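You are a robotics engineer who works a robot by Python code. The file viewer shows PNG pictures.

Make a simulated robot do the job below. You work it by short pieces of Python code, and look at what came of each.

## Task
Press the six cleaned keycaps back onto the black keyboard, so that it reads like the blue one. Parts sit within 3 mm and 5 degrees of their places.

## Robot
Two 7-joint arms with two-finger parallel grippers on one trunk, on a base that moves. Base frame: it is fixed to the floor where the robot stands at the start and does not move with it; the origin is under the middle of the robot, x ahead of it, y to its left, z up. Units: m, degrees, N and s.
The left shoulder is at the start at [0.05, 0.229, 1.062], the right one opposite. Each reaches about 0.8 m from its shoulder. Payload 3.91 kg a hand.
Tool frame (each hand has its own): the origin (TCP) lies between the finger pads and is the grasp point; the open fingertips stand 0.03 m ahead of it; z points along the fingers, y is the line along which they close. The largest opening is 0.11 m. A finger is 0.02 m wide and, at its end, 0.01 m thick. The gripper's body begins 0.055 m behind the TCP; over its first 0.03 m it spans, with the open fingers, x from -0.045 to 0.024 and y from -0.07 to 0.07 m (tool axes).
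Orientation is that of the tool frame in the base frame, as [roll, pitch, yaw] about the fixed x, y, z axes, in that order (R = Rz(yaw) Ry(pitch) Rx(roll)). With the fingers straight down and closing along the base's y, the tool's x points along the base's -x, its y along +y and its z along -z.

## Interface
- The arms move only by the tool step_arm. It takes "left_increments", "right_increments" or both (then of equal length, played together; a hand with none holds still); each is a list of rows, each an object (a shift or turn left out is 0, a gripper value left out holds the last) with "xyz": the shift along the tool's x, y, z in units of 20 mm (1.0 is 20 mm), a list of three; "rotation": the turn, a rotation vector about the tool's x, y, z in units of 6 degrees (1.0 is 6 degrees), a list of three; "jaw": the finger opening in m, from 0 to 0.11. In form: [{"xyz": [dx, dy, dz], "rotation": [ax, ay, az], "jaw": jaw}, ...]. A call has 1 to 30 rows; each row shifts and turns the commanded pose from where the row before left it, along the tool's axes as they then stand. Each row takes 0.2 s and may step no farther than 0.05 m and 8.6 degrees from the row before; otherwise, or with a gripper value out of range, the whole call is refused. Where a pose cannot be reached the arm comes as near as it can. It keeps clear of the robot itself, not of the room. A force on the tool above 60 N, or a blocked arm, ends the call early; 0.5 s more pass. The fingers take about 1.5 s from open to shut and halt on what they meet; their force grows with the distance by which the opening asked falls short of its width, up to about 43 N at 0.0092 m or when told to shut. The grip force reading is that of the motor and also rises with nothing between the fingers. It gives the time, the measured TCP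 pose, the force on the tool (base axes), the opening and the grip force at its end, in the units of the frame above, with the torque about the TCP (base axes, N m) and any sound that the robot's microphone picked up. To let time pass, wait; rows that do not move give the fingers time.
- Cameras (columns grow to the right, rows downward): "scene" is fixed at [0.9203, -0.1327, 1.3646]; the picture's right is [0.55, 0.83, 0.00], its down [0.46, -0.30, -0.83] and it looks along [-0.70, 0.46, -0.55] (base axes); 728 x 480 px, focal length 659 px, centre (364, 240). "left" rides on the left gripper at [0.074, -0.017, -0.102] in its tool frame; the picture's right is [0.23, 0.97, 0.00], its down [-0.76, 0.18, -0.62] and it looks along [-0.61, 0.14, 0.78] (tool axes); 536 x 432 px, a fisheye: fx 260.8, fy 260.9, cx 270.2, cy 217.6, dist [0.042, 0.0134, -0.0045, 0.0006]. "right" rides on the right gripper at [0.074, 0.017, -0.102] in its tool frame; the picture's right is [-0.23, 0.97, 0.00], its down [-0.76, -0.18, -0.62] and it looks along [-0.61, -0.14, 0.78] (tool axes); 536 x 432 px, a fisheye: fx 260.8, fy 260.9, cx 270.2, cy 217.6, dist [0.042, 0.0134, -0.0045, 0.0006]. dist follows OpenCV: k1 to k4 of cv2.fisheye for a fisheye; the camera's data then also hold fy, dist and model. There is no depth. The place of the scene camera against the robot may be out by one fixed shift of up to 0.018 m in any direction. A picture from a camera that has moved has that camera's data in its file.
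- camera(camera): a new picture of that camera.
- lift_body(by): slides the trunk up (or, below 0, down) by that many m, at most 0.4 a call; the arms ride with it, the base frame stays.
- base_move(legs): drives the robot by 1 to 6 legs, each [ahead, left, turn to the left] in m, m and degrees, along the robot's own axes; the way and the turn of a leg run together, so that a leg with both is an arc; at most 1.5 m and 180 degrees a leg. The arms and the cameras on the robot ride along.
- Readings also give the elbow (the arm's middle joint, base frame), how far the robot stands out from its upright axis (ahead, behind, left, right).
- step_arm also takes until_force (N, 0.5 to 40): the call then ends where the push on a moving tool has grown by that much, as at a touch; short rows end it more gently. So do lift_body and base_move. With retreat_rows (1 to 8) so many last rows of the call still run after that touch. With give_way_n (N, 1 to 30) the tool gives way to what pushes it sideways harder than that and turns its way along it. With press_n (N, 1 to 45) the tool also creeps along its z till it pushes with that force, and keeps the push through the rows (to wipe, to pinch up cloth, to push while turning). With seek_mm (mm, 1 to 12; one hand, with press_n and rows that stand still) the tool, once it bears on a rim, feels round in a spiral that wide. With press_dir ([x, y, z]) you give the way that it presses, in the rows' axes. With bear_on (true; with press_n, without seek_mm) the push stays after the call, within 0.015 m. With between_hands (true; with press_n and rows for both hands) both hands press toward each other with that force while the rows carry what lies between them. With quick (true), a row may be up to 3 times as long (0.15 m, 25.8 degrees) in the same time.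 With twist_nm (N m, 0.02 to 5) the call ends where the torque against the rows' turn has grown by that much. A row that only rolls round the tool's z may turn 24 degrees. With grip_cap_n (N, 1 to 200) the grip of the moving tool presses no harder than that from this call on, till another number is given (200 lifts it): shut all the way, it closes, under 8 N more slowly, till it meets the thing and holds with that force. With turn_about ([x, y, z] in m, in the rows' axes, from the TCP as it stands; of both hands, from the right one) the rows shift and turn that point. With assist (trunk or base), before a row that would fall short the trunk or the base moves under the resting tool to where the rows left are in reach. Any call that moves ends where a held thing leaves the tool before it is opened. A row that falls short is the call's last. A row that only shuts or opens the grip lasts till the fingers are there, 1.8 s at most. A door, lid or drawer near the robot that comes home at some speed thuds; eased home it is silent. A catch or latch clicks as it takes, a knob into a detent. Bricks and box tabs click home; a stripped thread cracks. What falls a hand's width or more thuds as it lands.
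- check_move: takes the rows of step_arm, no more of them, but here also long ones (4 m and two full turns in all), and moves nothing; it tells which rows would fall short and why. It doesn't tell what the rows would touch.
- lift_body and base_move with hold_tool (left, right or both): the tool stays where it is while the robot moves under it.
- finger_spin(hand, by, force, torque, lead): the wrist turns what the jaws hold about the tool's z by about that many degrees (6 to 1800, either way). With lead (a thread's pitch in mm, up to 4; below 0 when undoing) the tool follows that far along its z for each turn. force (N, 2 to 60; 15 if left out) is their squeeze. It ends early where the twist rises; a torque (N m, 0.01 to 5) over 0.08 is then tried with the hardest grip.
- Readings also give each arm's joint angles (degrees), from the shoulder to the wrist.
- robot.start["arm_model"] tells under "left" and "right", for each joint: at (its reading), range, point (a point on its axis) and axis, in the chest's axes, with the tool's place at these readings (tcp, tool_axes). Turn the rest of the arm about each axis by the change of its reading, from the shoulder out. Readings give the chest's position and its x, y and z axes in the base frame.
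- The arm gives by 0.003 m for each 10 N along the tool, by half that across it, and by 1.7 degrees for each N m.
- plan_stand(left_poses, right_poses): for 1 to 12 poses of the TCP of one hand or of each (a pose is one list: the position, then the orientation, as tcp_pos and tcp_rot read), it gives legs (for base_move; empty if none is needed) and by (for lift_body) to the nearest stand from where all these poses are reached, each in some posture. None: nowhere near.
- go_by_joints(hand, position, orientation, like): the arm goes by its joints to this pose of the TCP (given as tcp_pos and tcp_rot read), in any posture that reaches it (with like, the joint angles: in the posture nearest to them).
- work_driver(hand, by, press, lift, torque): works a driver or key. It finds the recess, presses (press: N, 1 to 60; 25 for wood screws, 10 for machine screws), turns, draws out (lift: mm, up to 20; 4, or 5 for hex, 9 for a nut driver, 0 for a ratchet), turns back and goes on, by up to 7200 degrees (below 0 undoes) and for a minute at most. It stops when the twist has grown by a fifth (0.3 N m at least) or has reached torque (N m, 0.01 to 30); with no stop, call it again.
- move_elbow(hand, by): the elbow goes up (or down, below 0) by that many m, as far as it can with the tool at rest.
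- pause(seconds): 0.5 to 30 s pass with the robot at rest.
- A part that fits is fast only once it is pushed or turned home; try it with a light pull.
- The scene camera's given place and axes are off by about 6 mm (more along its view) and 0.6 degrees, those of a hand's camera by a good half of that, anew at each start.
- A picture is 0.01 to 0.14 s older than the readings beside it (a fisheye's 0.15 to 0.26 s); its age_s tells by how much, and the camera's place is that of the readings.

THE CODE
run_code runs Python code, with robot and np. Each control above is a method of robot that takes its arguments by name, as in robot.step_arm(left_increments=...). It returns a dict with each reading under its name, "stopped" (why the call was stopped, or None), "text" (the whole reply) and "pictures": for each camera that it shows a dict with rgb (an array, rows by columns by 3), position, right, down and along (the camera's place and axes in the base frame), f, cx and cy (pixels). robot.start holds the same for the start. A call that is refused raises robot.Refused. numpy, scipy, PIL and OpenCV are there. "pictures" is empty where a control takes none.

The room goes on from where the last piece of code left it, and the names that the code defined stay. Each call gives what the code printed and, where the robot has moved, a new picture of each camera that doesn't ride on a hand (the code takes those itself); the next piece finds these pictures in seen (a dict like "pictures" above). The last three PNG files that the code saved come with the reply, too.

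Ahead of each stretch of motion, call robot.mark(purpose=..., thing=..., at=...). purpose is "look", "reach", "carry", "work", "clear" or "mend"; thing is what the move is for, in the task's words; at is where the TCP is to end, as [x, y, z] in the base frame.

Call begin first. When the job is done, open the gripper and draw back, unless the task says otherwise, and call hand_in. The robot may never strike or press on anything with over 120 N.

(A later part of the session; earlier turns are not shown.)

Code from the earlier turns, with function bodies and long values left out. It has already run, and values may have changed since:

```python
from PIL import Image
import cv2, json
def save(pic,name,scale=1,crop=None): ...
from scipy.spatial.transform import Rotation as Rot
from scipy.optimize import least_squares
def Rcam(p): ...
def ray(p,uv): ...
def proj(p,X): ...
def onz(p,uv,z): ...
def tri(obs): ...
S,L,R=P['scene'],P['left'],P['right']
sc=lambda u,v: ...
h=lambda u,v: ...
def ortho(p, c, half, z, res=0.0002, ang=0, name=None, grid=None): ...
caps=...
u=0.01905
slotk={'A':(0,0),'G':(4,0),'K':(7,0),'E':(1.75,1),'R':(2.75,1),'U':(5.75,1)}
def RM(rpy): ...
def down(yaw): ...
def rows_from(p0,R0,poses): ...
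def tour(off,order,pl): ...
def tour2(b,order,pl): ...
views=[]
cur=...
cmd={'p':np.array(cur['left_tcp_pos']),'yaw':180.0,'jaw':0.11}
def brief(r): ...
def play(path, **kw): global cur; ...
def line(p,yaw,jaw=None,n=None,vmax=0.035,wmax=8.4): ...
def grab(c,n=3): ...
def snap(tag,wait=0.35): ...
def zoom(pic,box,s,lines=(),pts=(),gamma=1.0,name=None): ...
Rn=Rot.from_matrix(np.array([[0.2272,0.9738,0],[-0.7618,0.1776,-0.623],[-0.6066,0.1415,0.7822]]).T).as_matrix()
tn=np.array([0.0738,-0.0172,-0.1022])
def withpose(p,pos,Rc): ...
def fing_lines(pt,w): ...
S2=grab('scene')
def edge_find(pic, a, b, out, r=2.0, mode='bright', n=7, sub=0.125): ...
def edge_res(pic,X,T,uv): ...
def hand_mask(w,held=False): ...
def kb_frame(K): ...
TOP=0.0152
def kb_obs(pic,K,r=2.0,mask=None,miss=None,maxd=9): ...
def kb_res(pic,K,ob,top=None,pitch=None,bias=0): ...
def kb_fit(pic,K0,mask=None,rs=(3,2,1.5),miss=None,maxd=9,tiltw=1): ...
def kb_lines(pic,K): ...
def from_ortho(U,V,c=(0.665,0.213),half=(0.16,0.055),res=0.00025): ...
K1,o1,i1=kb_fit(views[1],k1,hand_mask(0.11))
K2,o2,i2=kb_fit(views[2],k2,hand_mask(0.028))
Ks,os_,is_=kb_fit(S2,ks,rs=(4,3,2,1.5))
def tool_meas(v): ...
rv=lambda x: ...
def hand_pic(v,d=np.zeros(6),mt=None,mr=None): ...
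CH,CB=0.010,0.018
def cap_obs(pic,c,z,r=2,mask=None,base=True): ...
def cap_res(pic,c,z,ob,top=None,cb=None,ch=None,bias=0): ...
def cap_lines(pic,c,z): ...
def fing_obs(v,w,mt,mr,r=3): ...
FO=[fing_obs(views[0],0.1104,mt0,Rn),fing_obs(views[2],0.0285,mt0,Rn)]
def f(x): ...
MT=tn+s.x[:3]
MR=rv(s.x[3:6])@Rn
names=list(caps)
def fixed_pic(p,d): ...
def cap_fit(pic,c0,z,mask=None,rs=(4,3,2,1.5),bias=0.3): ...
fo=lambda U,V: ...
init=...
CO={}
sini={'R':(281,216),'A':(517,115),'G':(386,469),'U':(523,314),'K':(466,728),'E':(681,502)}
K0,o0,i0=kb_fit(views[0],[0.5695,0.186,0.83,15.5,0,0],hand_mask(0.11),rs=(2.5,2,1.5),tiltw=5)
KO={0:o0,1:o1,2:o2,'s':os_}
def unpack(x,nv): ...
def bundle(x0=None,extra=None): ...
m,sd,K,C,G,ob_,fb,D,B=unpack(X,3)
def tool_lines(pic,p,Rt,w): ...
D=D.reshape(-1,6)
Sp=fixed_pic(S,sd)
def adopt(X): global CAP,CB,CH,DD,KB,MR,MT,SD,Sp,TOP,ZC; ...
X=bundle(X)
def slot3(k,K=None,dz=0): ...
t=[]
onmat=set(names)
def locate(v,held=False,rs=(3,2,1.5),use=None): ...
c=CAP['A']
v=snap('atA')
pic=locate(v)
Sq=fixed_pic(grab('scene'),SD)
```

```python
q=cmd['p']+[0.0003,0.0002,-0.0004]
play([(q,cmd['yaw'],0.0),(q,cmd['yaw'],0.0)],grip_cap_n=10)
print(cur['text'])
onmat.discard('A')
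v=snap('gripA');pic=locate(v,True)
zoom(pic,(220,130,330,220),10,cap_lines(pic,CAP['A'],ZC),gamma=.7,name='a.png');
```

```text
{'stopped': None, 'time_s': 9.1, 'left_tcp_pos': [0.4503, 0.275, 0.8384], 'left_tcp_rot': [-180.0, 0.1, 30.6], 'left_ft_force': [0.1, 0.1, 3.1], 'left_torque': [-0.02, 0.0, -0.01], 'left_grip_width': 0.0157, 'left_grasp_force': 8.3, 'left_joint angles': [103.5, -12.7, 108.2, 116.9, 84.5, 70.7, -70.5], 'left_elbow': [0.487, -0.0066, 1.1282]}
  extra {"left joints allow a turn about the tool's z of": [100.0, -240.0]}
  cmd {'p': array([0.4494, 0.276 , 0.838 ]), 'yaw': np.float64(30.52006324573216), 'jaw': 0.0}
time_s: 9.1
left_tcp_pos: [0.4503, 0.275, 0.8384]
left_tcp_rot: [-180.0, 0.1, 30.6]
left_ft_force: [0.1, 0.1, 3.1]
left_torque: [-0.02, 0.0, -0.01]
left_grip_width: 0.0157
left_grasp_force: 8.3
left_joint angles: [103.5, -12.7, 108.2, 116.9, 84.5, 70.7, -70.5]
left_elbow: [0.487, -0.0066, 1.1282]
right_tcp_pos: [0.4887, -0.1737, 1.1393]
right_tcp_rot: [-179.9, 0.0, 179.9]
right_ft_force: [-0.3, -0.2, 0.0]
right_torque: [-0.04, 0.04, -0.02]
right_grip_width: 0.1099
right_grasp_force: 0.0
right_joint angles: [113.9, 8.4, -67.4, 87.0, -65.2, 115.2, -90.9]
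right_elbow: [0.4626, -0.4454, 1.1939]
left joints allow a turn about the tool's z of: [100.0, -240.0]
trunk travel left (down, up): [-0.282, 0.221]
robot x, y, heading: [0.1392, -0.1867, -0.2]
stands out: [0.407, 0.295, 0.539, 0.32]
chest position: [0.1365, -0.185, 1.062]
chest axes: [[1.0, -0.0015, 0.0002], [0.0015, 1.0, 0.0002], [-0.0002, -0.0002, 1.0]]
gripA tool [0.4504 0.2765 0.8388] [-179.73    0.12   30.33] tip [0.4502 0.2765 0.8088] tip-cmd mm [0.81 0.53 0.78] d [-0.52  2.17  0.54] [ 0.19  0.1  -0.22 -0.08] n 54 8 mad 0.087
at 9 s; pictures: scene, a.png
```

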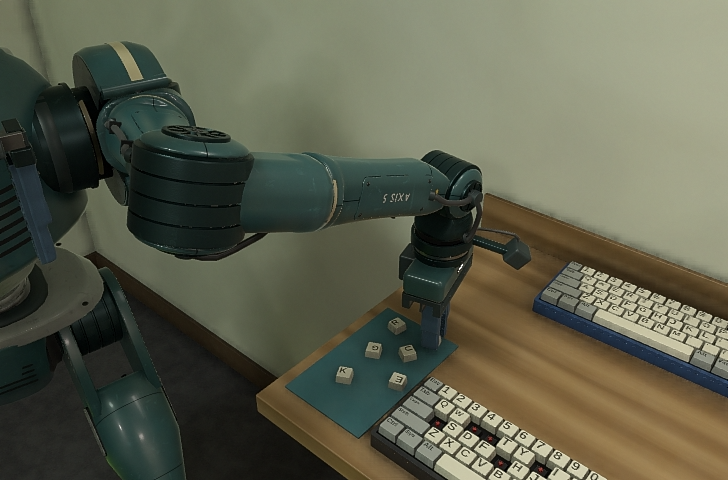

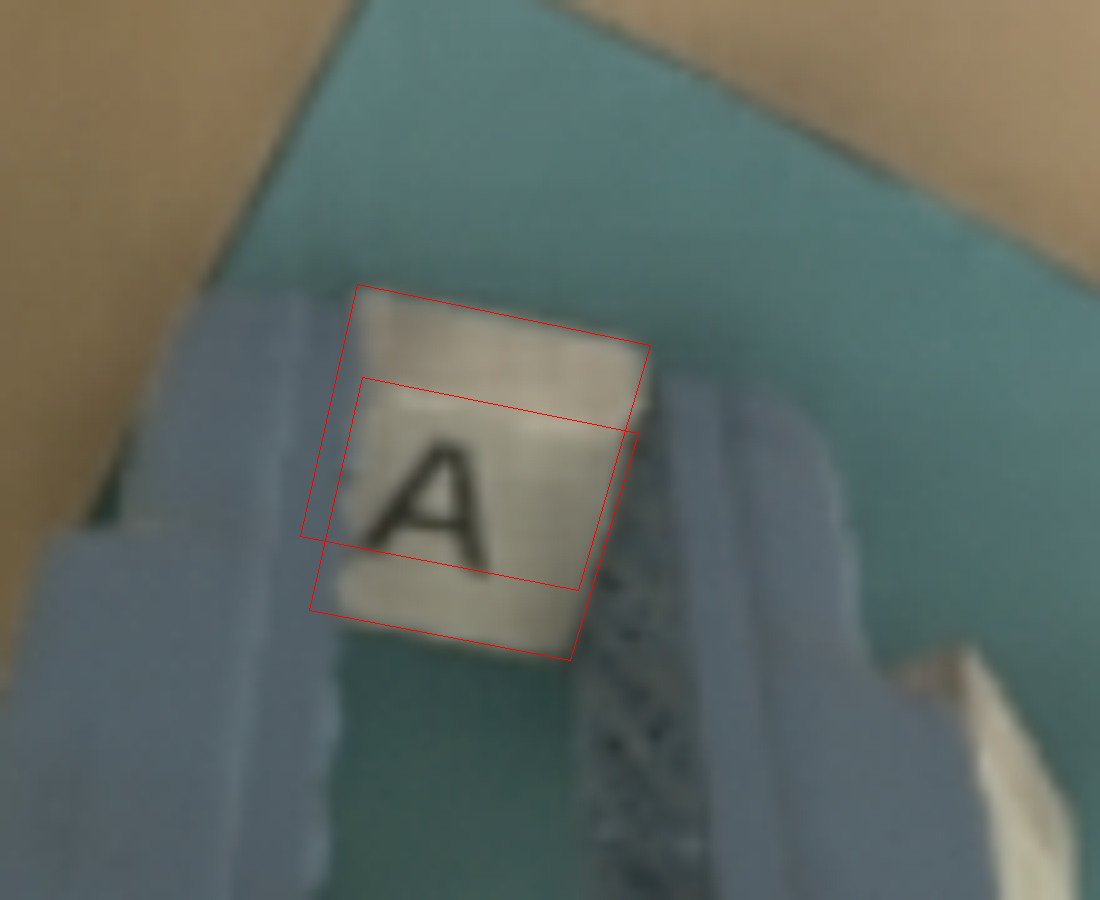

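```python
def arc(p,yaw,jaw=None,top=0.888,rise=0.016,nmin=5,jaw_from=1):
    p=np.array(p,float);p0=cmd['p'].copy();y0=cmd['yaw']
    n=int(max(nmin,np.ceil(abs(yaw-y0)/8.4),np.ceil(np.linalg.norm((p-p0)[:2])*1.5/0.042)))
    path=[(p0+[0,0,rise],y0,None if jaw_from>0 else jaw)];z0=p0[2]+rise
    for i in range(1,n+1):
        t=i/n;s=t*t*(3-2*t);q=p0+(p-p0)*s
        q[2]=z0+(top-z0)*np.sin(min(t/0.35,1)*np.pi/2) if t<0.65 else p[2]+(top-p[2])*np.cos((t-0.65)/0.35*np.pi/2)
        path.append((q,y0+(yaw-y0)*t,jaw))
    return path
def held_fit(v,z,x0=0.0):
    # cap's place in the tool frame from its front and rear edges
    pt=withpose(v,MT,MR);x=x0
    for r in(3,2):
        ob=[]
        for sx,w,dz in[(1,CB,CH),(-1,TOP,0)]:
            for y0,y1 in[(-0.005,-0.0015),(-0.0015,0.002),(0.002,0.0055)]:
                a=np.array([x+sx*w/2,y0,z+dz]);b=np.array([x+sx*w/2,y1,z+dz]);e=edge_find(pt,a,b,np.array([sx,0,0.]),r,'any')
                if e is not None:
                    d=ray(pt,e[0]);Xp=MT+d*(z+dz-MT[2])/d[2];ob.append((sx,Xp[0]-sx*w/2,e[1]))
        ob=np.array(ob);x=np.median(ob[:,1])
    print(' held x mm front',(ob[ob[:,0]>0,1]*1e3).round(2),'rear',(ob[ob[:,0]<0,1]*1e3).round(2))
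    return x
def letter_shift(v0,v1,h):
    # shift of the held cap's letter between two pictures, in tool mm
    def o(v,half):
        pt=withpose(v,MT,MR);g=np.arange(-half,half+1)*1e-4;Y,Xx=np.meshgrid(g,g)
        uv=proj(pt,np.stack([Xx+h[0],Y+h[1],np.full_like(Y,h[2])],-1)).astype(np.float32)
        im=np.log(cv2.remap(v['rgb'].mean(2).astype(np.float32),uv[...,0],uv[...,1],cv2.INTER_CUBIC).clip(1))
        return im-cv2.GaussianBlur(im,(0,0),12)
    m=cv2.matchTemplate(o(v1,90),o(v0,58),cv2.TM_CCOEFF_NORMED);i,j=np.unravel_index(m.argmax(),m.shape)
    print(' letter shift mm',(i-32)/10,(j-32)/10,round(float(m.max()),2));return np.array([i-32,j-32,0])*1e-4
vg=views[-1];hc=vg['R'].T@(np.r_[CAP['A'][:2],ZC]-vg['p']);print(hc);held_fit(vg,hc[2],hc[0])
YP=KB[3]+90
tgt=slot3('A',dz=CH+0.003)-down(YP)@np.array([hc[0],0,hc[2]])
robot.mark(purpose='carry',thing='keycap A',at=[float(tgt[0]),float(tgt[1]),0.861])
play(arc(tgt,YP))
v=snap('hovA');pic=locate(v,True);held_fit(v,hc[2],hc[0]);ls=letter_shift(vg,v,hc)
cw=v['p']+v['R']@(hc+ls);print('cap - slot mm',(cw-slot3('A'))*1e3,'yaw',v['yaw']-YP)
zoom(pic,(200,110,350,240),8,cap_lines(pic,[*cw[:2],v['yaw']],cw[2])+kb_lines(pic,KB),gamma=.7,name='a.png')
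Sq=fixed_pic(grab('scene'),SD);zoom(Sq,(395,370,485,450),10,cap_lines(Sq,[*cw[:2],v['yaw']],cw[2]),gamma=.6,name='b.png');
```

```text
[-0.0013  0.0001  0.0276]
 held x mm front [-1.46 -1.48 -1.57] rear [-1.48 -1.47 -1.39]
{'stopped': 'stopped in row 3 (left hand): the held thing left the tool; the commanded pose is now the measured one', 'time_s': 10.8, 'left_tcp_pos': [0.461, 0.2678, 0.8759], 'left_tcp_rot': [179.9, 0.0, 43.5], 'left_ft_force': [-0.1, -0.1, -0.8], 'left_torque': [-0.02, 0.01, -0.01], 'left_grip_width': 0.0052, 'left_grasp_force': 0.1, 'left_joint angles': [125.2, -8.0, 121.3, 116.9, 65.0, 54.9, -47.4], 'left_elbow': [0.4449, 0.016, 1.2304]}
  extra {"left joints allow a turn about the tool's z of": [180.0, -220.0], 'stopped in row 3 (left hand)': 'the held thing left the tool; the commanded pose is now the measured one'}
  cmd {'p': array([0.5664, 0.1895, 0.87  ]), 'yaw': np.float64(105.59586595929044), 'jaw': 0.0}
hovA tool [0.4642 0.2691 0.8734] [-179.99   -0.98   43.11] tip [0.4645 0.2695 0.8434] tip-cmd mm [-101.87   80.      3.4 ] d [ 2.93  1.94 -2.58] [ 0.77 -0.61 -0.41 -0.06] n 52 4 mad 0.256
 held x mm front [-0.2] rear [-0.53 -1.85  0.48]
 letter shift mm 0.8 -3.0 0.24
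cap - slot mm [-104.6634   83.0423   16.079 ] yaw -62.49047501664202
at 11 s; pictures: scene, a.png, b.png
```

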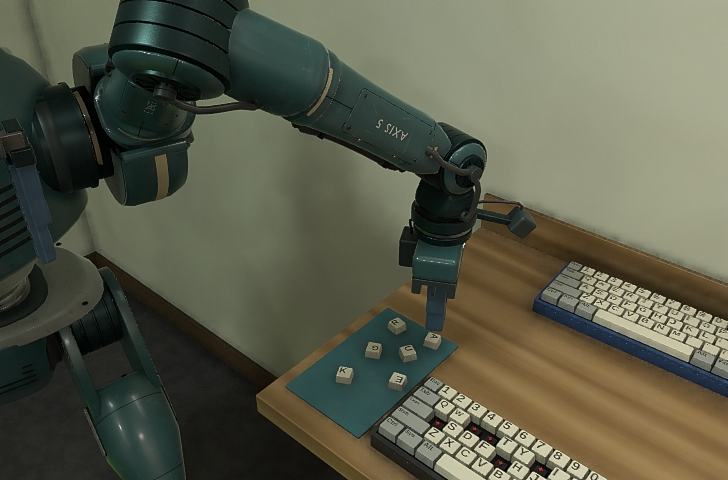

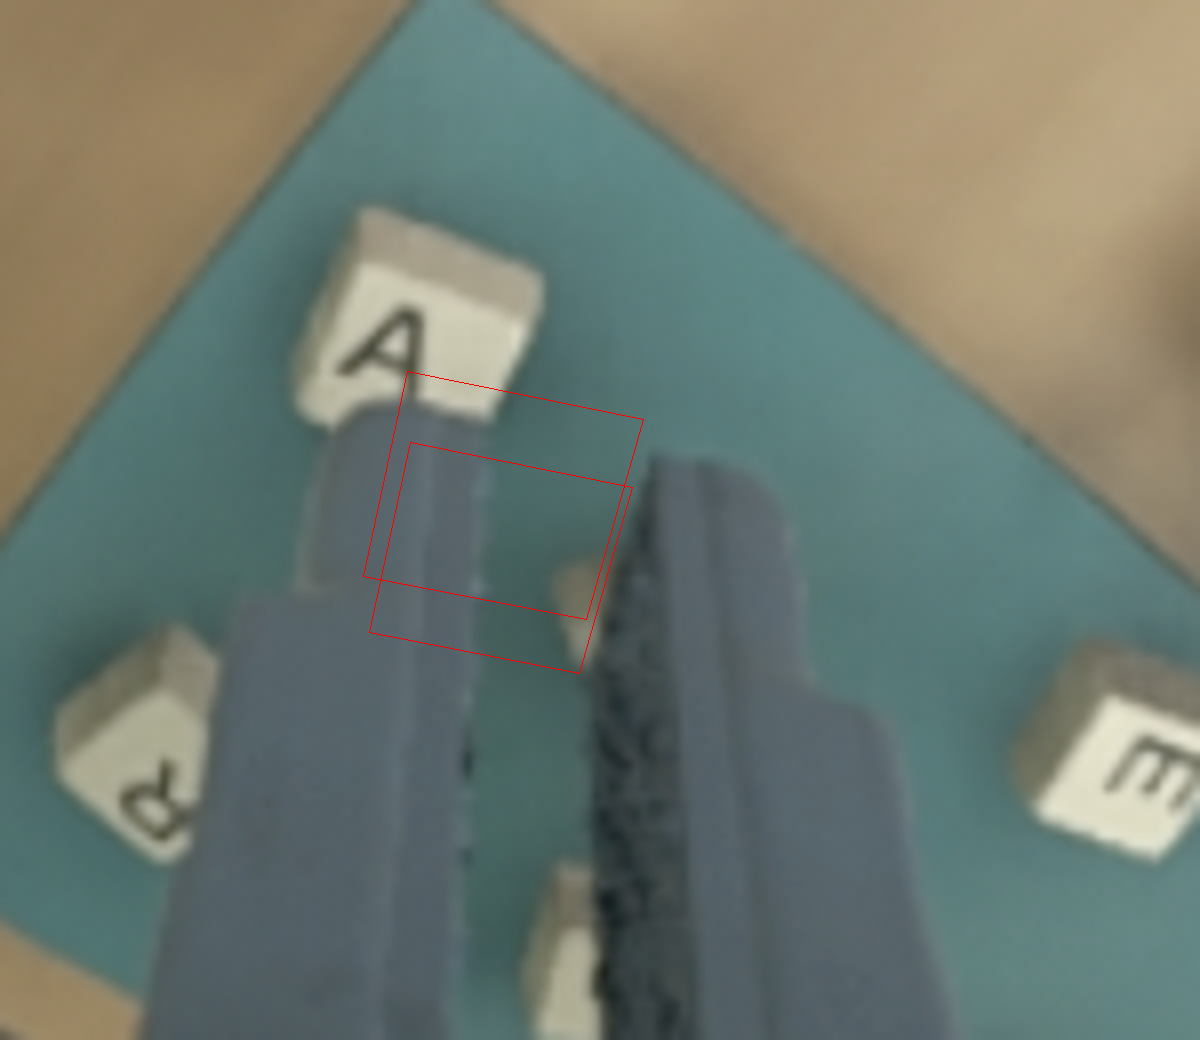

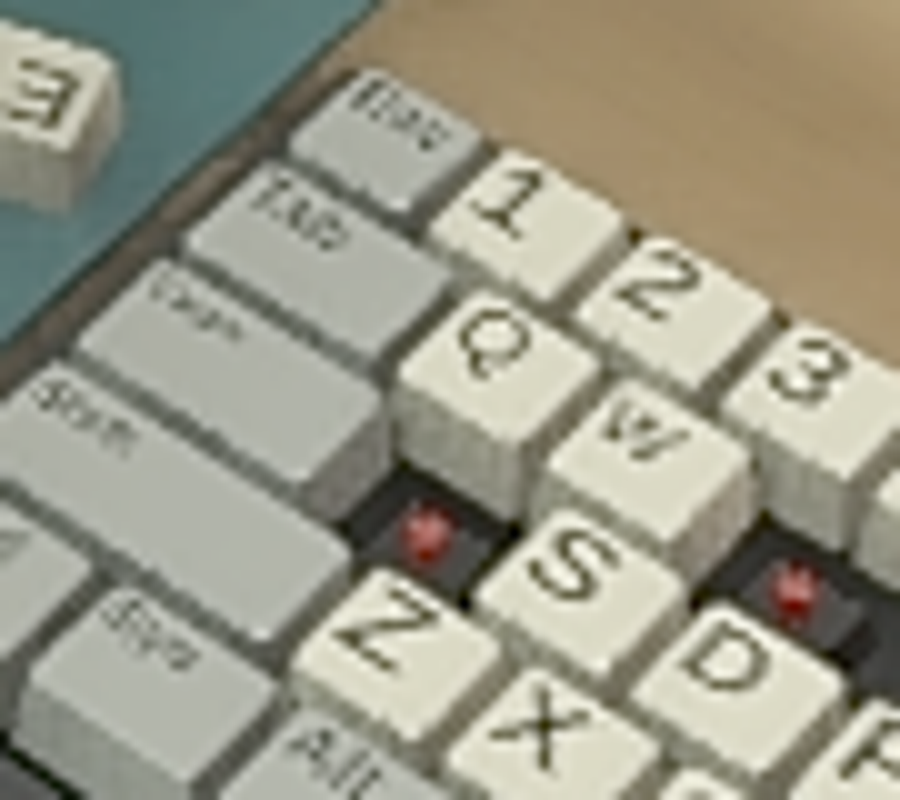

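```python
cmd.update(p=np.array(cur['left_tcp_pos']),yaw=43.5)
views.pop()
v=snap('slipA');print(v['diff'],v['position'],v['age_s']);v['state']['left_grip_width']=0.01
pic=locate(v,rs=(2,1.5,1.5))
Sq=fixed_pic(grab('scene'),SD)
for k in names: print(k,CAP[k],cap_fit(Sq,CAP[k],ZC,rs=(2,1.5),bias=0)[::2],cap_fit(pic,CAP[k],ZC,hand_mask(0.01),rs=(3,2,1.5),bias=0)[::2])
zoom(pic,(200,0,536,260),4,sum([cap_lines(pic,CAP[k],ZC) for k in names],[])+kb_lines(pic,KB),gamma=.7,name='a.png')
zoom(Sq,(395,290,475,370),10,cap_lines(Sq,CAP['A'],ZC)+tool_lines(Sq,v['p'],v['R'],0.01),gamma=.6,name='b.png');
```

```text
[5.31, 5.14] [0.5029 0.33   0.9783] 0.21
slipA tool [0.4604 0.2671 0.8771] [179.81   0.31  43.94] tip [0.4603 0.2669 0.8471] tip-cmd mm [-0.7  -0.86  1.24] d [-0.87 -0.04  1.13] [-0.26  0.19  0.43 -0.03] n 20 7 mad 0.295
R [ 0.4018  0.2554 95.0191] (array([ 0.4018,  0.2554, 94.468 ]), 0.08) (array([ 0.4018,  0.2554, 95.0191]), None)
A [  0.4491   0.2758 -59.4799] (array([  0.4491,   0.276 , -61.4356]), 0.11) (array([  0.4491,   0.2758, -59.4799]), None)
G [   0.4226    0.2048 -138.0852] (array([   0.4227,    0.2049, -137.7872]), 0.05) (array([   0.4226,    0.2048, -138.0852]), None)
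U [  0.45     0.2364 -14.8418] (array([  0.4501,   0.2365, -14.7506]), 0.12) (array([  0.45  ,   0.2364, -14.8418]), None)
K [ 0.4386  0.1528 43.2366] (array([ 0.4386,  0.1528, 42.5022]), 0.09) (array([ 0.4386,  0.1528, 43.2366]), None)
E [   0.4814    0.1988 -147.0749] (array([   0.4814,    0.1987, -147.6424]), 0.39) (array([   0.4817,    0.199 , -146.6463]), 0.09)
at 11 s; pictures: a.png, b.png
```

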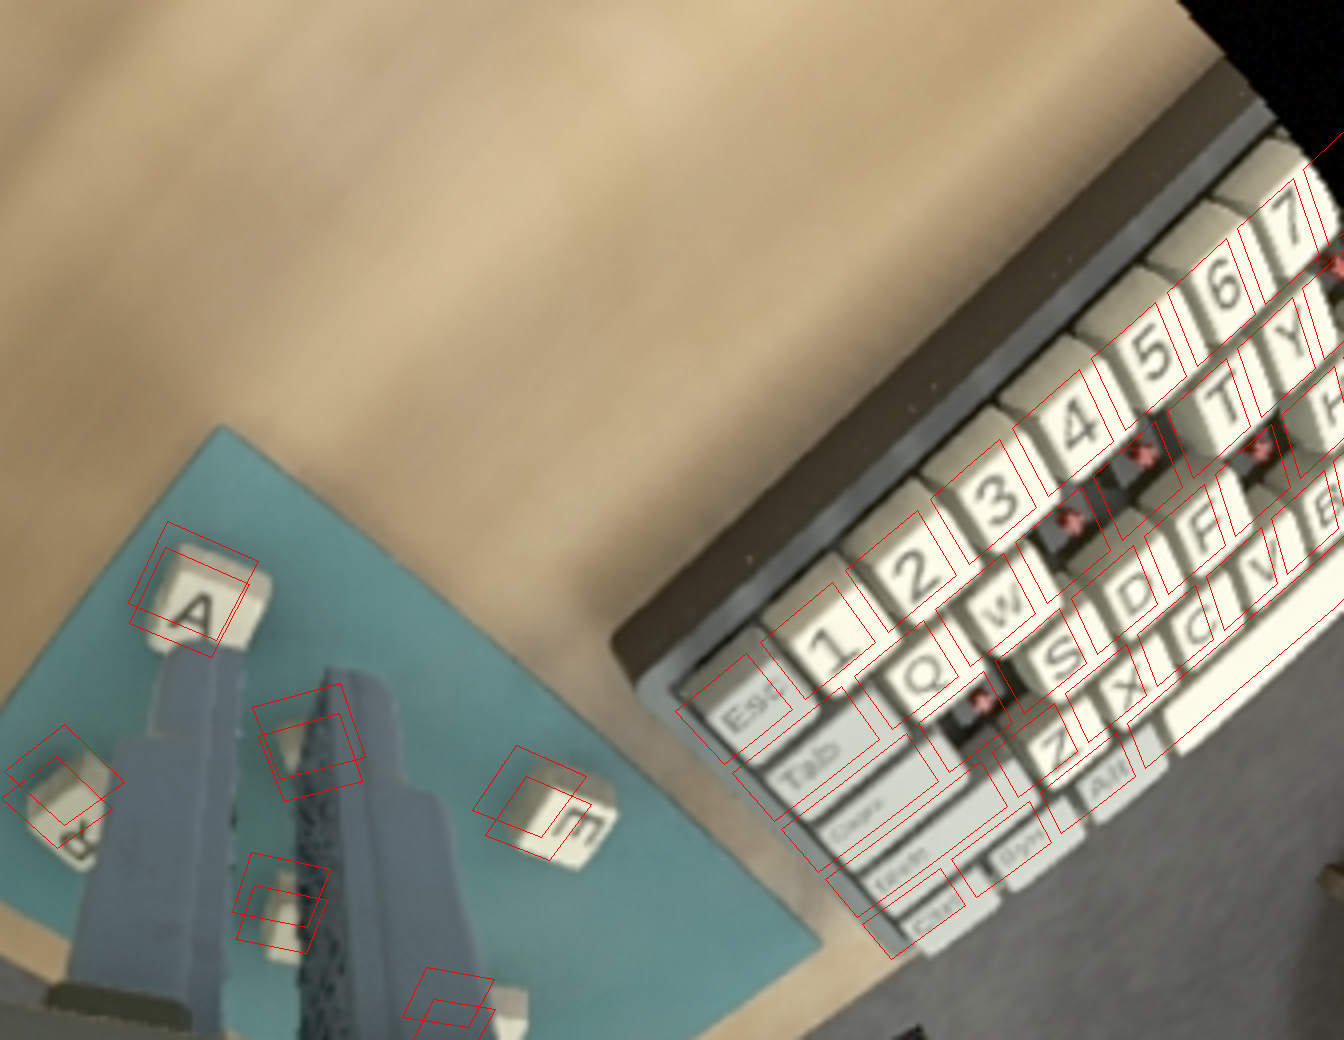

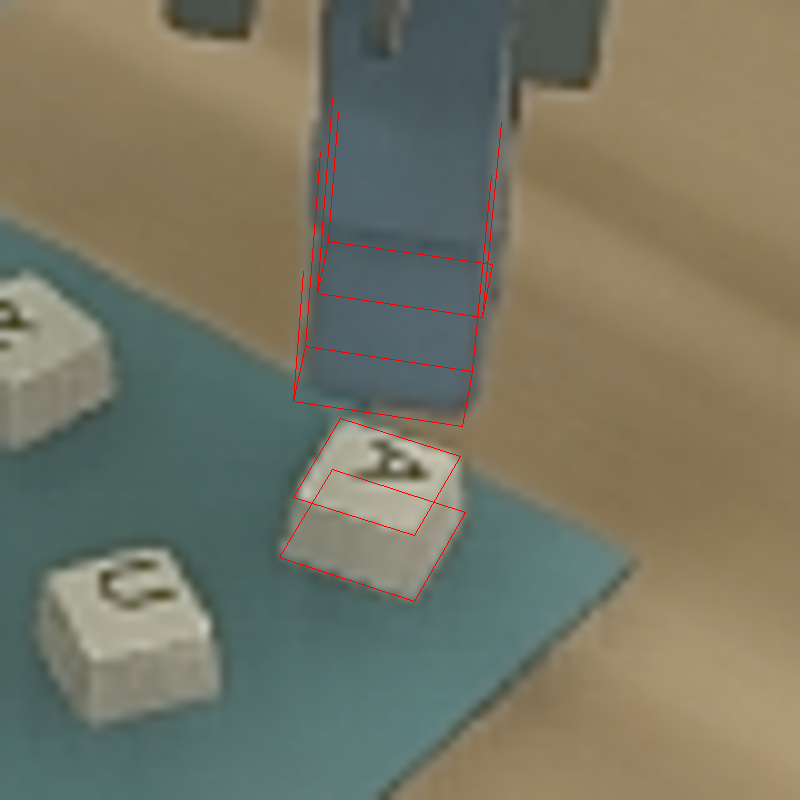

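```python
views.pop()
CAP['A']=np.array([0.4491,0.276,-61.0]);onmat.add('A');c=CAP['A']
robot.mark(purpose='mend',thing='keycap A',at=[0.4491,0.276,0.8357])
g=np.array([c[0],c[1],ZC+0.03-0.0055]);yg=c[2]+90;p0=cmd['p']
play([((p0+g)/2*[1,1,0]+[0,0,0.872],36.3,0.027),(g+[0,0,0.026],yg,0.027),(g+[0,0,0.012],yg,None),(g+[0,0,0.003],yg,None),(g,yg,None),(g,yg,None)])
v=snap('atA2',0);pic=locate(v,use=onmat-{'A'})
print(cap_fit(pic,CAP['A'],ZC,rs=(3,2,1.5),bias=0)[::2])
print('cap in tool',v['R'].T@(np.r_[c[:2],ZC]-v['p']))
zoom(pic,(220,130,330,220),10,cap_lines(pic,CAP['A'],ZC),gamma=.7,name='a.png');
```

```text
{'stopped': None, 'time_s': 12.5, 'left_tcp_pos': [0.4492, 0.2767, 0.8357], 'left_tcp_rot': [179.9, 0.1, 29.3], 'left_ft_force': [0.0, 0.2, 0.3], 'left_torque': [-0.01, -0.03, 0.03], 'left_grip_width': 0.0271, 'left_grasp_force': 0.0, 'left_joint angles': [123.6, -1.7, 126.3, 117.3, 68.3, 47.2, -66.4], 'left_elbow': [0.4505, 0.0469, 1.225]}
  extra {"left joints allow a turn about the tool's z of": [170.0, -240.0]}
  cmd {'p': array([0.4491, 0.276 , 0.8357]), 'yaw': np.float64(29.0), 'jaw': 0.027}
atA2 tool [0.448  0.2771 0.8347] [-179.9    -0.01   29.07] tip [0.4479 0.2772 0.8047] tip-cmd mm [-1.15  1.16 -0.97] d [-1.18  1.11 -1.12] [ 0.2   0.07 -0.21 -0.09] n 48 12 mad 0.073
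(array([  0.449 ,   0.276 , -59.3474]), 0.18)
cap in tool [0.0004 0.0016 0.0235]
at 12 s; pictures: scene, a.png
```

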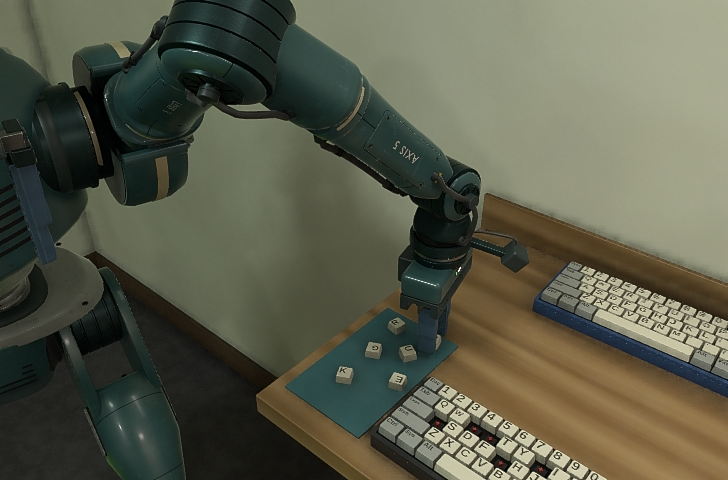

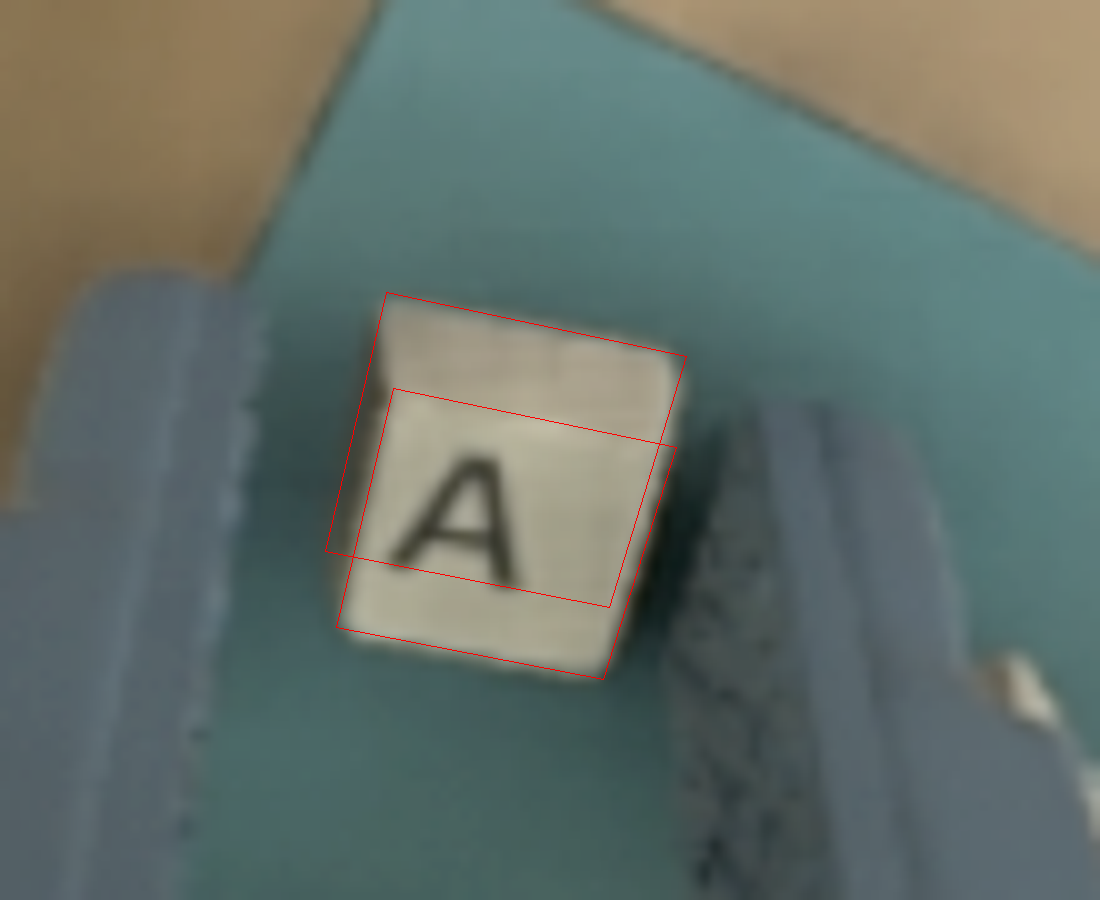

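```python
def jaw(w,n=1,**kw):
    global cur
    cur=robot.step_arm(left_increments=[{'jaw':w}]*n,**kw);cmd['jaw']=w;brief(cur)
jaw(0.0,grip_cap_n=8)
onmat.discard('A')
vg=snap('gripA',0);pic=locate(vg,True)
hz=vg['p'][2]-ZC;hc=np.array([held_fit(vg,hz),0,hz]);print(hc)
a=zoom(pic,(230,135,320,215),7,gamma=.7)
q=cmd['p']+[0,0,0.006]
play([(q-[0,0,.003],cmd['yaw'],None),(q,cmd['yaw'],None),(q,cmd['yaw'],None)])
v=snap('liftA',0);pic=locate(v,True);held_fit(v,hc[2],hc[0]);ls=letter_shift(vg,v,hc)
Image.fromarray(np.hstack([a,zoom(pic,(230,135,320,215),7,gamma=.7)])).save('a.png')
Sq=fixed_pic(grab('scene'),SD);zoom(Sq,(395,290,475,370),10,cap_lines(Sq,CAP['A'],ZC),gamma=.6,name='b.png');
```

```text
{'stopped': None, 'time_s': 13.4, 'left_tcp_pos': [0.4488, 0.277, 0.836], 'left_tcp_rot': [-179.9, 0.0, 29.0], 'left_ft_force': [0.3, -0.7, 0.8], 'left_torque': [0.03, 0.05, -0.01], 'left_grip_width': 0.0175, 'left_grasp_force': 9.9, 'left_joint angles': [123.7, -1.6, 126.3, 117.3, 68.2, 47.1, -66.8], 'left_elbow': [0.4522, 0.0507, 1.2256]}
  extra {'left_mean force': [0.02, 0.11, 0.01], 'right_mean force': [0.13, 0.07, -0.12], "left joints allow a turn about the tool's z of": [170.0, -240.0]}
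gripA tool [0.448  0.2772 0.835 ] [-179.76   -0.03   28.73] tip [0.448  0.2774 0.805 ] tip-cmd mm [-1.14  1.36 -0.68] d [-1.09  0.99 -1.08] [ 0.2   0.1  -0.22 -0.09] n 48 8 mad 0.066
 held x mm front [0.14 0.08 0.06] rear [0.14 0.29 0.33]
[0.0001 0.     0.0238]
{'stopped': 'stopped in row 3 (left hand): the held thing left the tool; the commanded pose is now the measured one', 'time_s': 14.5, 'left_tcp_pos': [0.4488, 0.2761, 0.8433], 'left_tcp_rot': [-179.9, -0.1, 29.0], 'left_ft_force': [-0.1, 0.1, 0.6], 'left_torque': [-0.02, -0.02, 0.0], 'left_grip_width': 0.0082, 'left_grasp_force': 2.0, 'left_joint angles': [124.3, -2.3, 125.5, 117.5, 67.4, 48.0, -66.3], 'left_elbow': [0.451, 0.0489, 1.2279]}
  extra {"left joints allow a turn about the tool's z of": [170.0, -240.0], 'stopped in row 3 (left hand)': 'the held thing left the tool; the commanded pose is now the measured one'}
  cmd {'p': array([0.4491, 0.276 , 0.8417]), 'yaw': np.float64(29.0), 'jaw': 0.0}
liftA tool [0.4483 0.2767 0.842 ] [-179.82   -0.13   28.7 ] tip [0.4483 0.2768 0.812 ] tip-cmd mm [-0.83  0.81  0.35] d [ 0.03  1.76 -1.08] [ 0.11  0.04 -0.23 -0.11] n 54 15 mad 0.07
 held x mm front [] rear [1.71 2.71 1.39]
 letter shift mm 3.2 0.2 0.66
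at 15 s; pictures: scene, a.png, b.png
```

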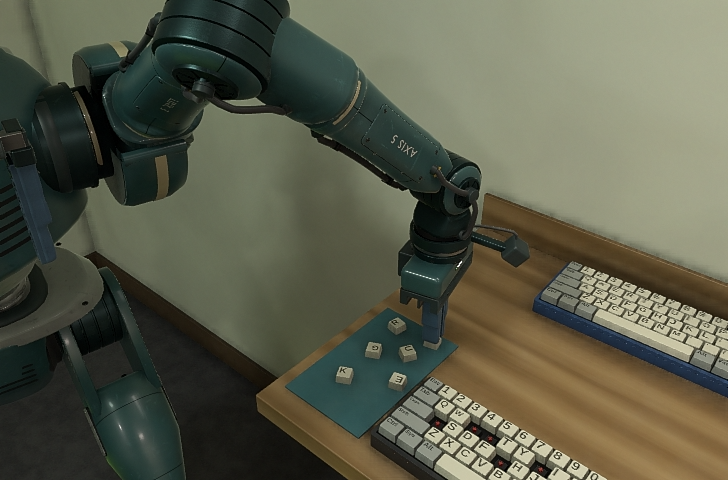

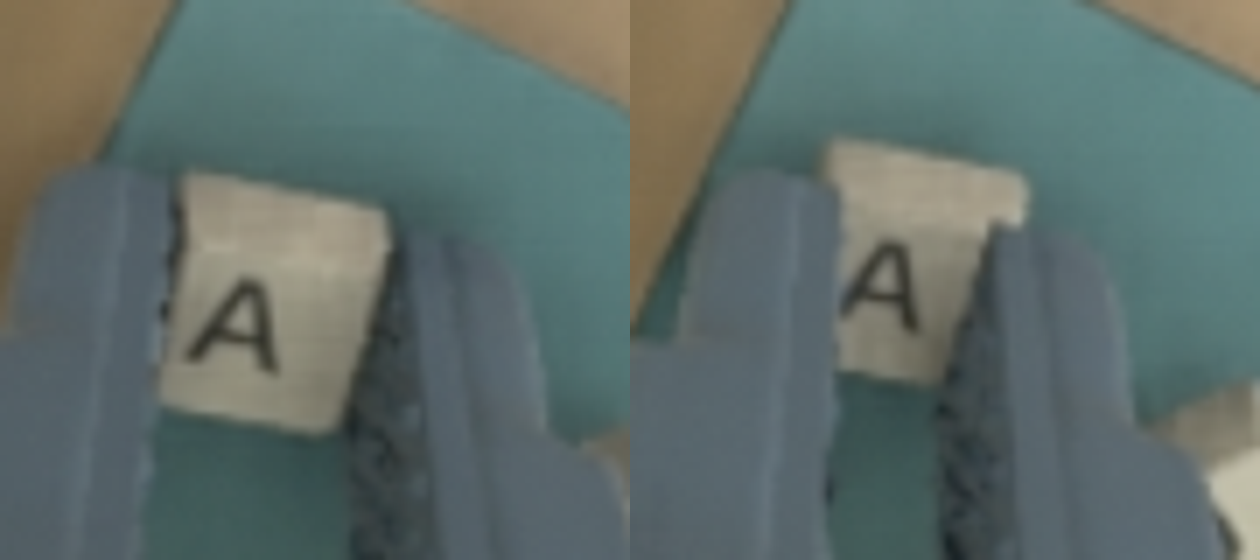

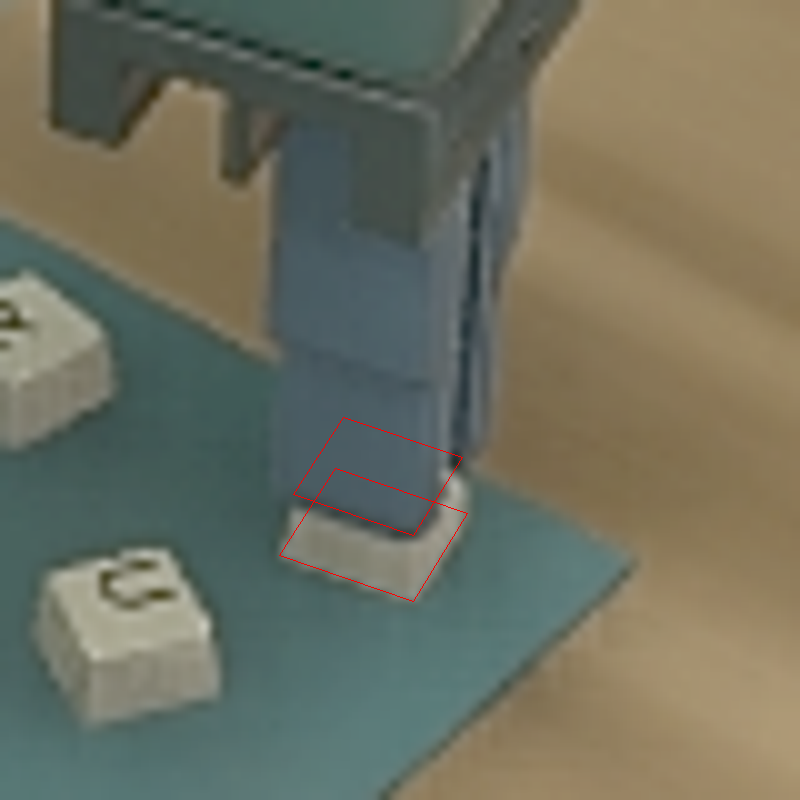

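```python
print(cur['text'])
print('scene',cap_fit(Sq,CAP['A'],ZC,rs=(2,1.5),bias=0)[::2])
t=[]
for v in views[-5:]:
    pic=hand_pic(v,v['d']);t.append(ortho(pic,CAP['A'],0.016,ZC,res=0.0001,ang=-61));print(v['tag'],v['age_s'],v['state']['left_grip_width'])
v=snap('again',0.3);pic=locate(v,True);t.append(ortho(pic,CAP['A'],0.016,ZC,res=0.0001,ang=-61))
for a in t: cv2.rectangle(a,(80,80),(240,240),(255,0,0),1)
Image.fromarray(np.vstack([np.hstack(t[:3]),np.hstack(t[3:])])).save('a.png')
S3=fixed_pic(grab('scene',6),SD)
zoom(S3,(328,335,418,398),14,gamma=.7,name='b.png')
zoom(views[3],(330,130,430,210),12,gamma=.7,name='c.png');
```

```text
time_s: 14.5
left_tcp_pos: [0.4488, 0.2761, 0.8433]
left_tcp_rot: [-179.9, -0.1, 29.0]
left_ft_force: [-0.1, 0.1, 0.6]
left_torque: [-0.02, -0.02, 0.0]
left_grip_width: 0.0082
left_grasp_force: 2.0
left_joint angles: [124.3, -2.3, 125.5, 117.5, 67.4, 48.0, -66.3]
left_elbow: [0.451, 0.0489, 1.2279]
right_tcp_pos: [0.4887, -0.1737, 1.1394]
right_tcp_rot: [-179.9, 0.0, 179.9]
right_ft_force: [-0.2, 0.7, -0.9]
right_torque: [-0.01, 0.0, 0.01]
right_grip_width: 0.1099
right_grasp_force: 0.1
right_joint angles: [113.9, 8.4, -67.5, 87.1, -65.2, 115.2, -90.9]
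right_elbow: [0.4685, -0.4407, 1.1961]
left joints allow a turn about the tool's z of: [170.0, -240.0]
trunk travel left (down, up): [-0.283, 0.22]
robot x, y, heading: [0.1392, -0.1867, -0.2]
stands out: [0.405, 0.295, 0.537, 0.32]
chest position: [0.1368, -0.1852, 1.0635]
chest axes: [[1.0, -0.0016, 0.0001], [0.0016, 1.0, 0.0001], [-0.0001, -0.0001, 1.0]]
stopped in row 3 (left hand): the held thing left the tool; the commanded pose is now the measured one
scene (array([  0.4491,   0.2765, -60.3073]), 0.38)
atA 0.208 0.0278
gripA 0.223 0.0157
atA2 0.208 0.0271
gripA 0.223 0.0175
liftA 0.208 0.0082
again tool [0.4482 0.2767 0.842 ] [-179.82   -0.13   28.7 ] tip [0.4483 0.2768 0.812 ] tip-cmd mm [-0.85  0.81  0.36] d [ 0.02  1.75 -1.06] [ 0.1   0.05 -0.22 -0.11] n 54 14 mad 0.069
at 15 s; pictures: a.png, b.png, c.png
```

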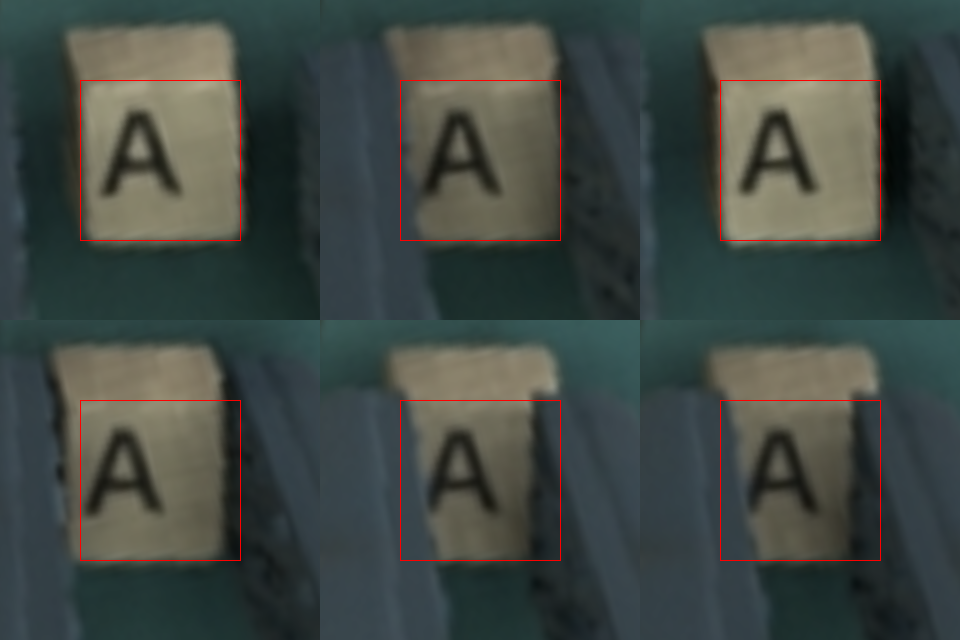

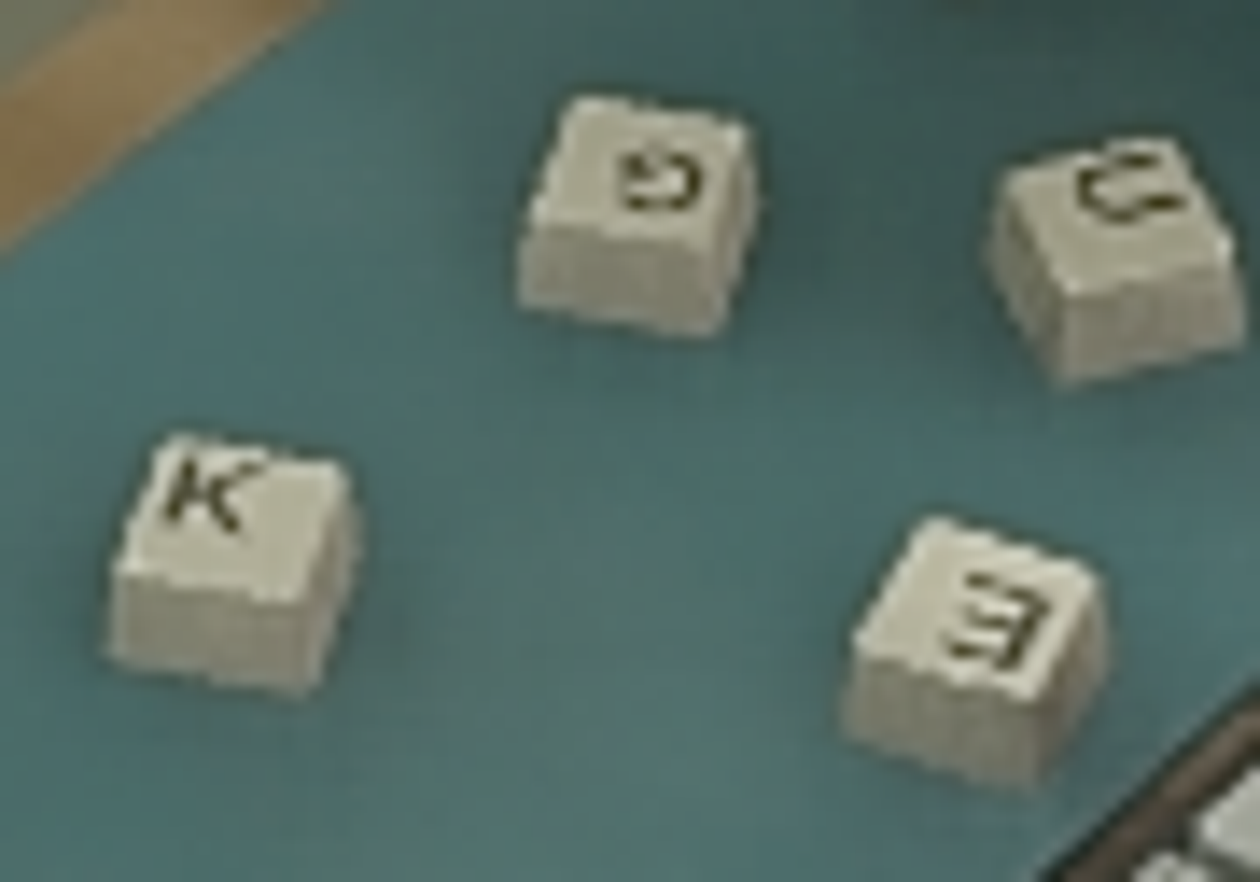

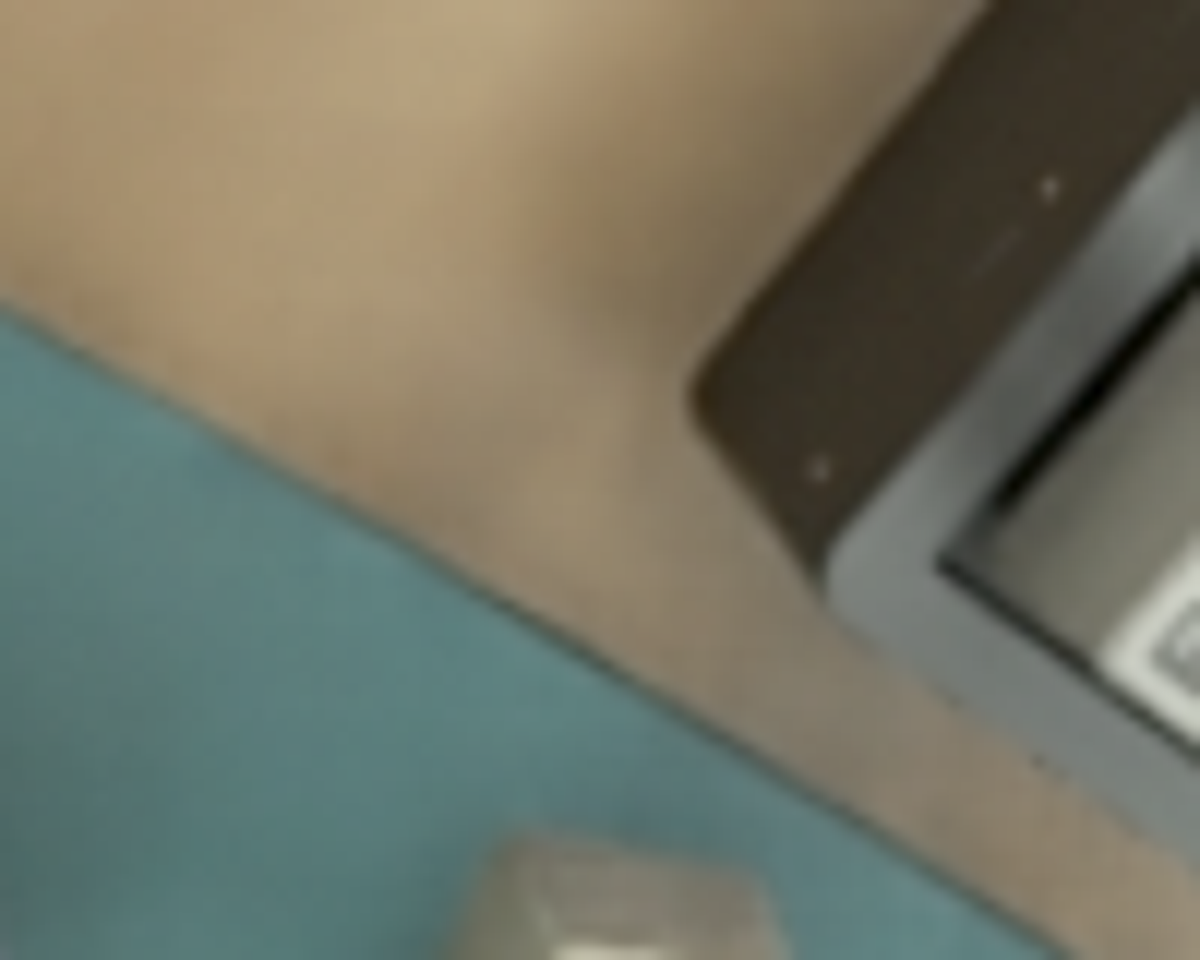

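```python
views.pop()
cmd.update(p=np.array([0.4483,0.2766,0.8422]),yaw=28.8)
CAP['A']=np.array([0.4494,0.2755,-60.5]);c=CAP['A']
g=np.array([c[0],c[1],ZC+0.03-0.0065]);yg=c[2]+90
robot.mark(purpose='mend',thing='keycap A',at=[float(a) for a in g])
q=np.r_[g[:2],0.843]
play([(q,yg,0.026),(q,yg,0.026),(g+[0,0,0.003],yg,None),(g,yg,None),(g,yg,None)],grip_cap_n=200)
v=snap('atA3',0);pic=locate(v)
cc=cap_fit(pic,CAP['A'],ZC,rs=(3,2,1.5),bias=0);print(cc[::2]);print('cap in tool',v['R'].T@(np.r_[cc[0][:2],ZC]-v['p']))
jaw(0.0125,3)
vg=snap('gripA3',0);pic=locate(vg,True)
hz=vg['p'][2]-ZC;hc=np.array([held_fit(vg,hz),0,hz]);print(hc)
Image.fromarray(np.hstack([zoom(v,(230,135,320,215),7,gamma=.7),zoom(vg,(230,135,320,215),7,gamma=.7)])).save('a.png')
```

```text
{'stopped': None, 'time_s': 15.7, 'left_tcp_pos': [0.4493, 0.2752, 0.8363], 'left_tcp_rot': [-179.9, -0.1, 29.3], 'left_ft_force': [-0.1, -0.3, -0.4], 'left_torque': [0.02, 0.0, -0.01], 'left_grip_width': 0.0261, 'left_grasp_force': 0.1, 'left_joint angles': [123.5, -1.9, 126.4, 117.3, 68.5, 47.2, -66.2], 'left_elbow': [0.4524, 0.0483, 1.2244]}
  extra {"left joints allow a turn about the tool's z of": [170.0, -240.0]}
  cmd {'p': array([0.4494, 0.2755, 0.8347]), 'yaw': np.float64(29.5), 'jaw': 0.026}
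atA3 tool [0.4489 0.2761 0.8368] [-179.88   -0.09   29.21] tip [0.4489 0.2761 0.8068] tip-cmd mm [-0.48  0.63  2.08] d [-0.53  1.58  0.84] [ 0.07  0.02 -0.13 -0.09] n 50 10 mad 0.079
(array([  0.4494,   0.2758, -60.4424]), 0.21)
cap in tool [0.0003 0.0005 0.0256]
{'stopped': None, 'time_s': 16.7, 'left_tcp_pos': [0.4493, 0.2753, 0.8368], 'left_tcp_rot': [-179.9, -0.1, 29.2], 'left_ft_force': [-1.1, -0.4, 3.8], 'left_torque': [-0.03, -0.02, 0.0], 'left_grip_width': 0.0172, 'left_grasp_force': 21.5, 'left_joint angles': [123.6, -2.0, 126.3, 117.3, 68.5, 47.2, -66.2], 'left_elbow': [0.4524, 0.0483, 1.2244]}
  extra {'left_mean force': [0.15, -0.2, 1.25], 'right_mean force': [0.15, -0.16, 0.21], "left joints allow a turn about the tool's z of": [170.0, -240.0]}
gripA3 tool [0.4491 0.2759 0.8353] [-179.73   -0.13   29.15] tip [0.4491 0.2761 0.8053] tip-cmd mm [-0.3   0.56  0.65] d [-0.35  1.38 -1.06] [ 0.2   0.07 -0.13 -0.09] n 49 8 mad 0.063
 held x mm front [ 0.07 -0.07 -0.09] rear [-0.06 -0.02 -0.1 ]
[-0.0001  0.      0.0241]
at 17 s; pictures: scene, a.png
```

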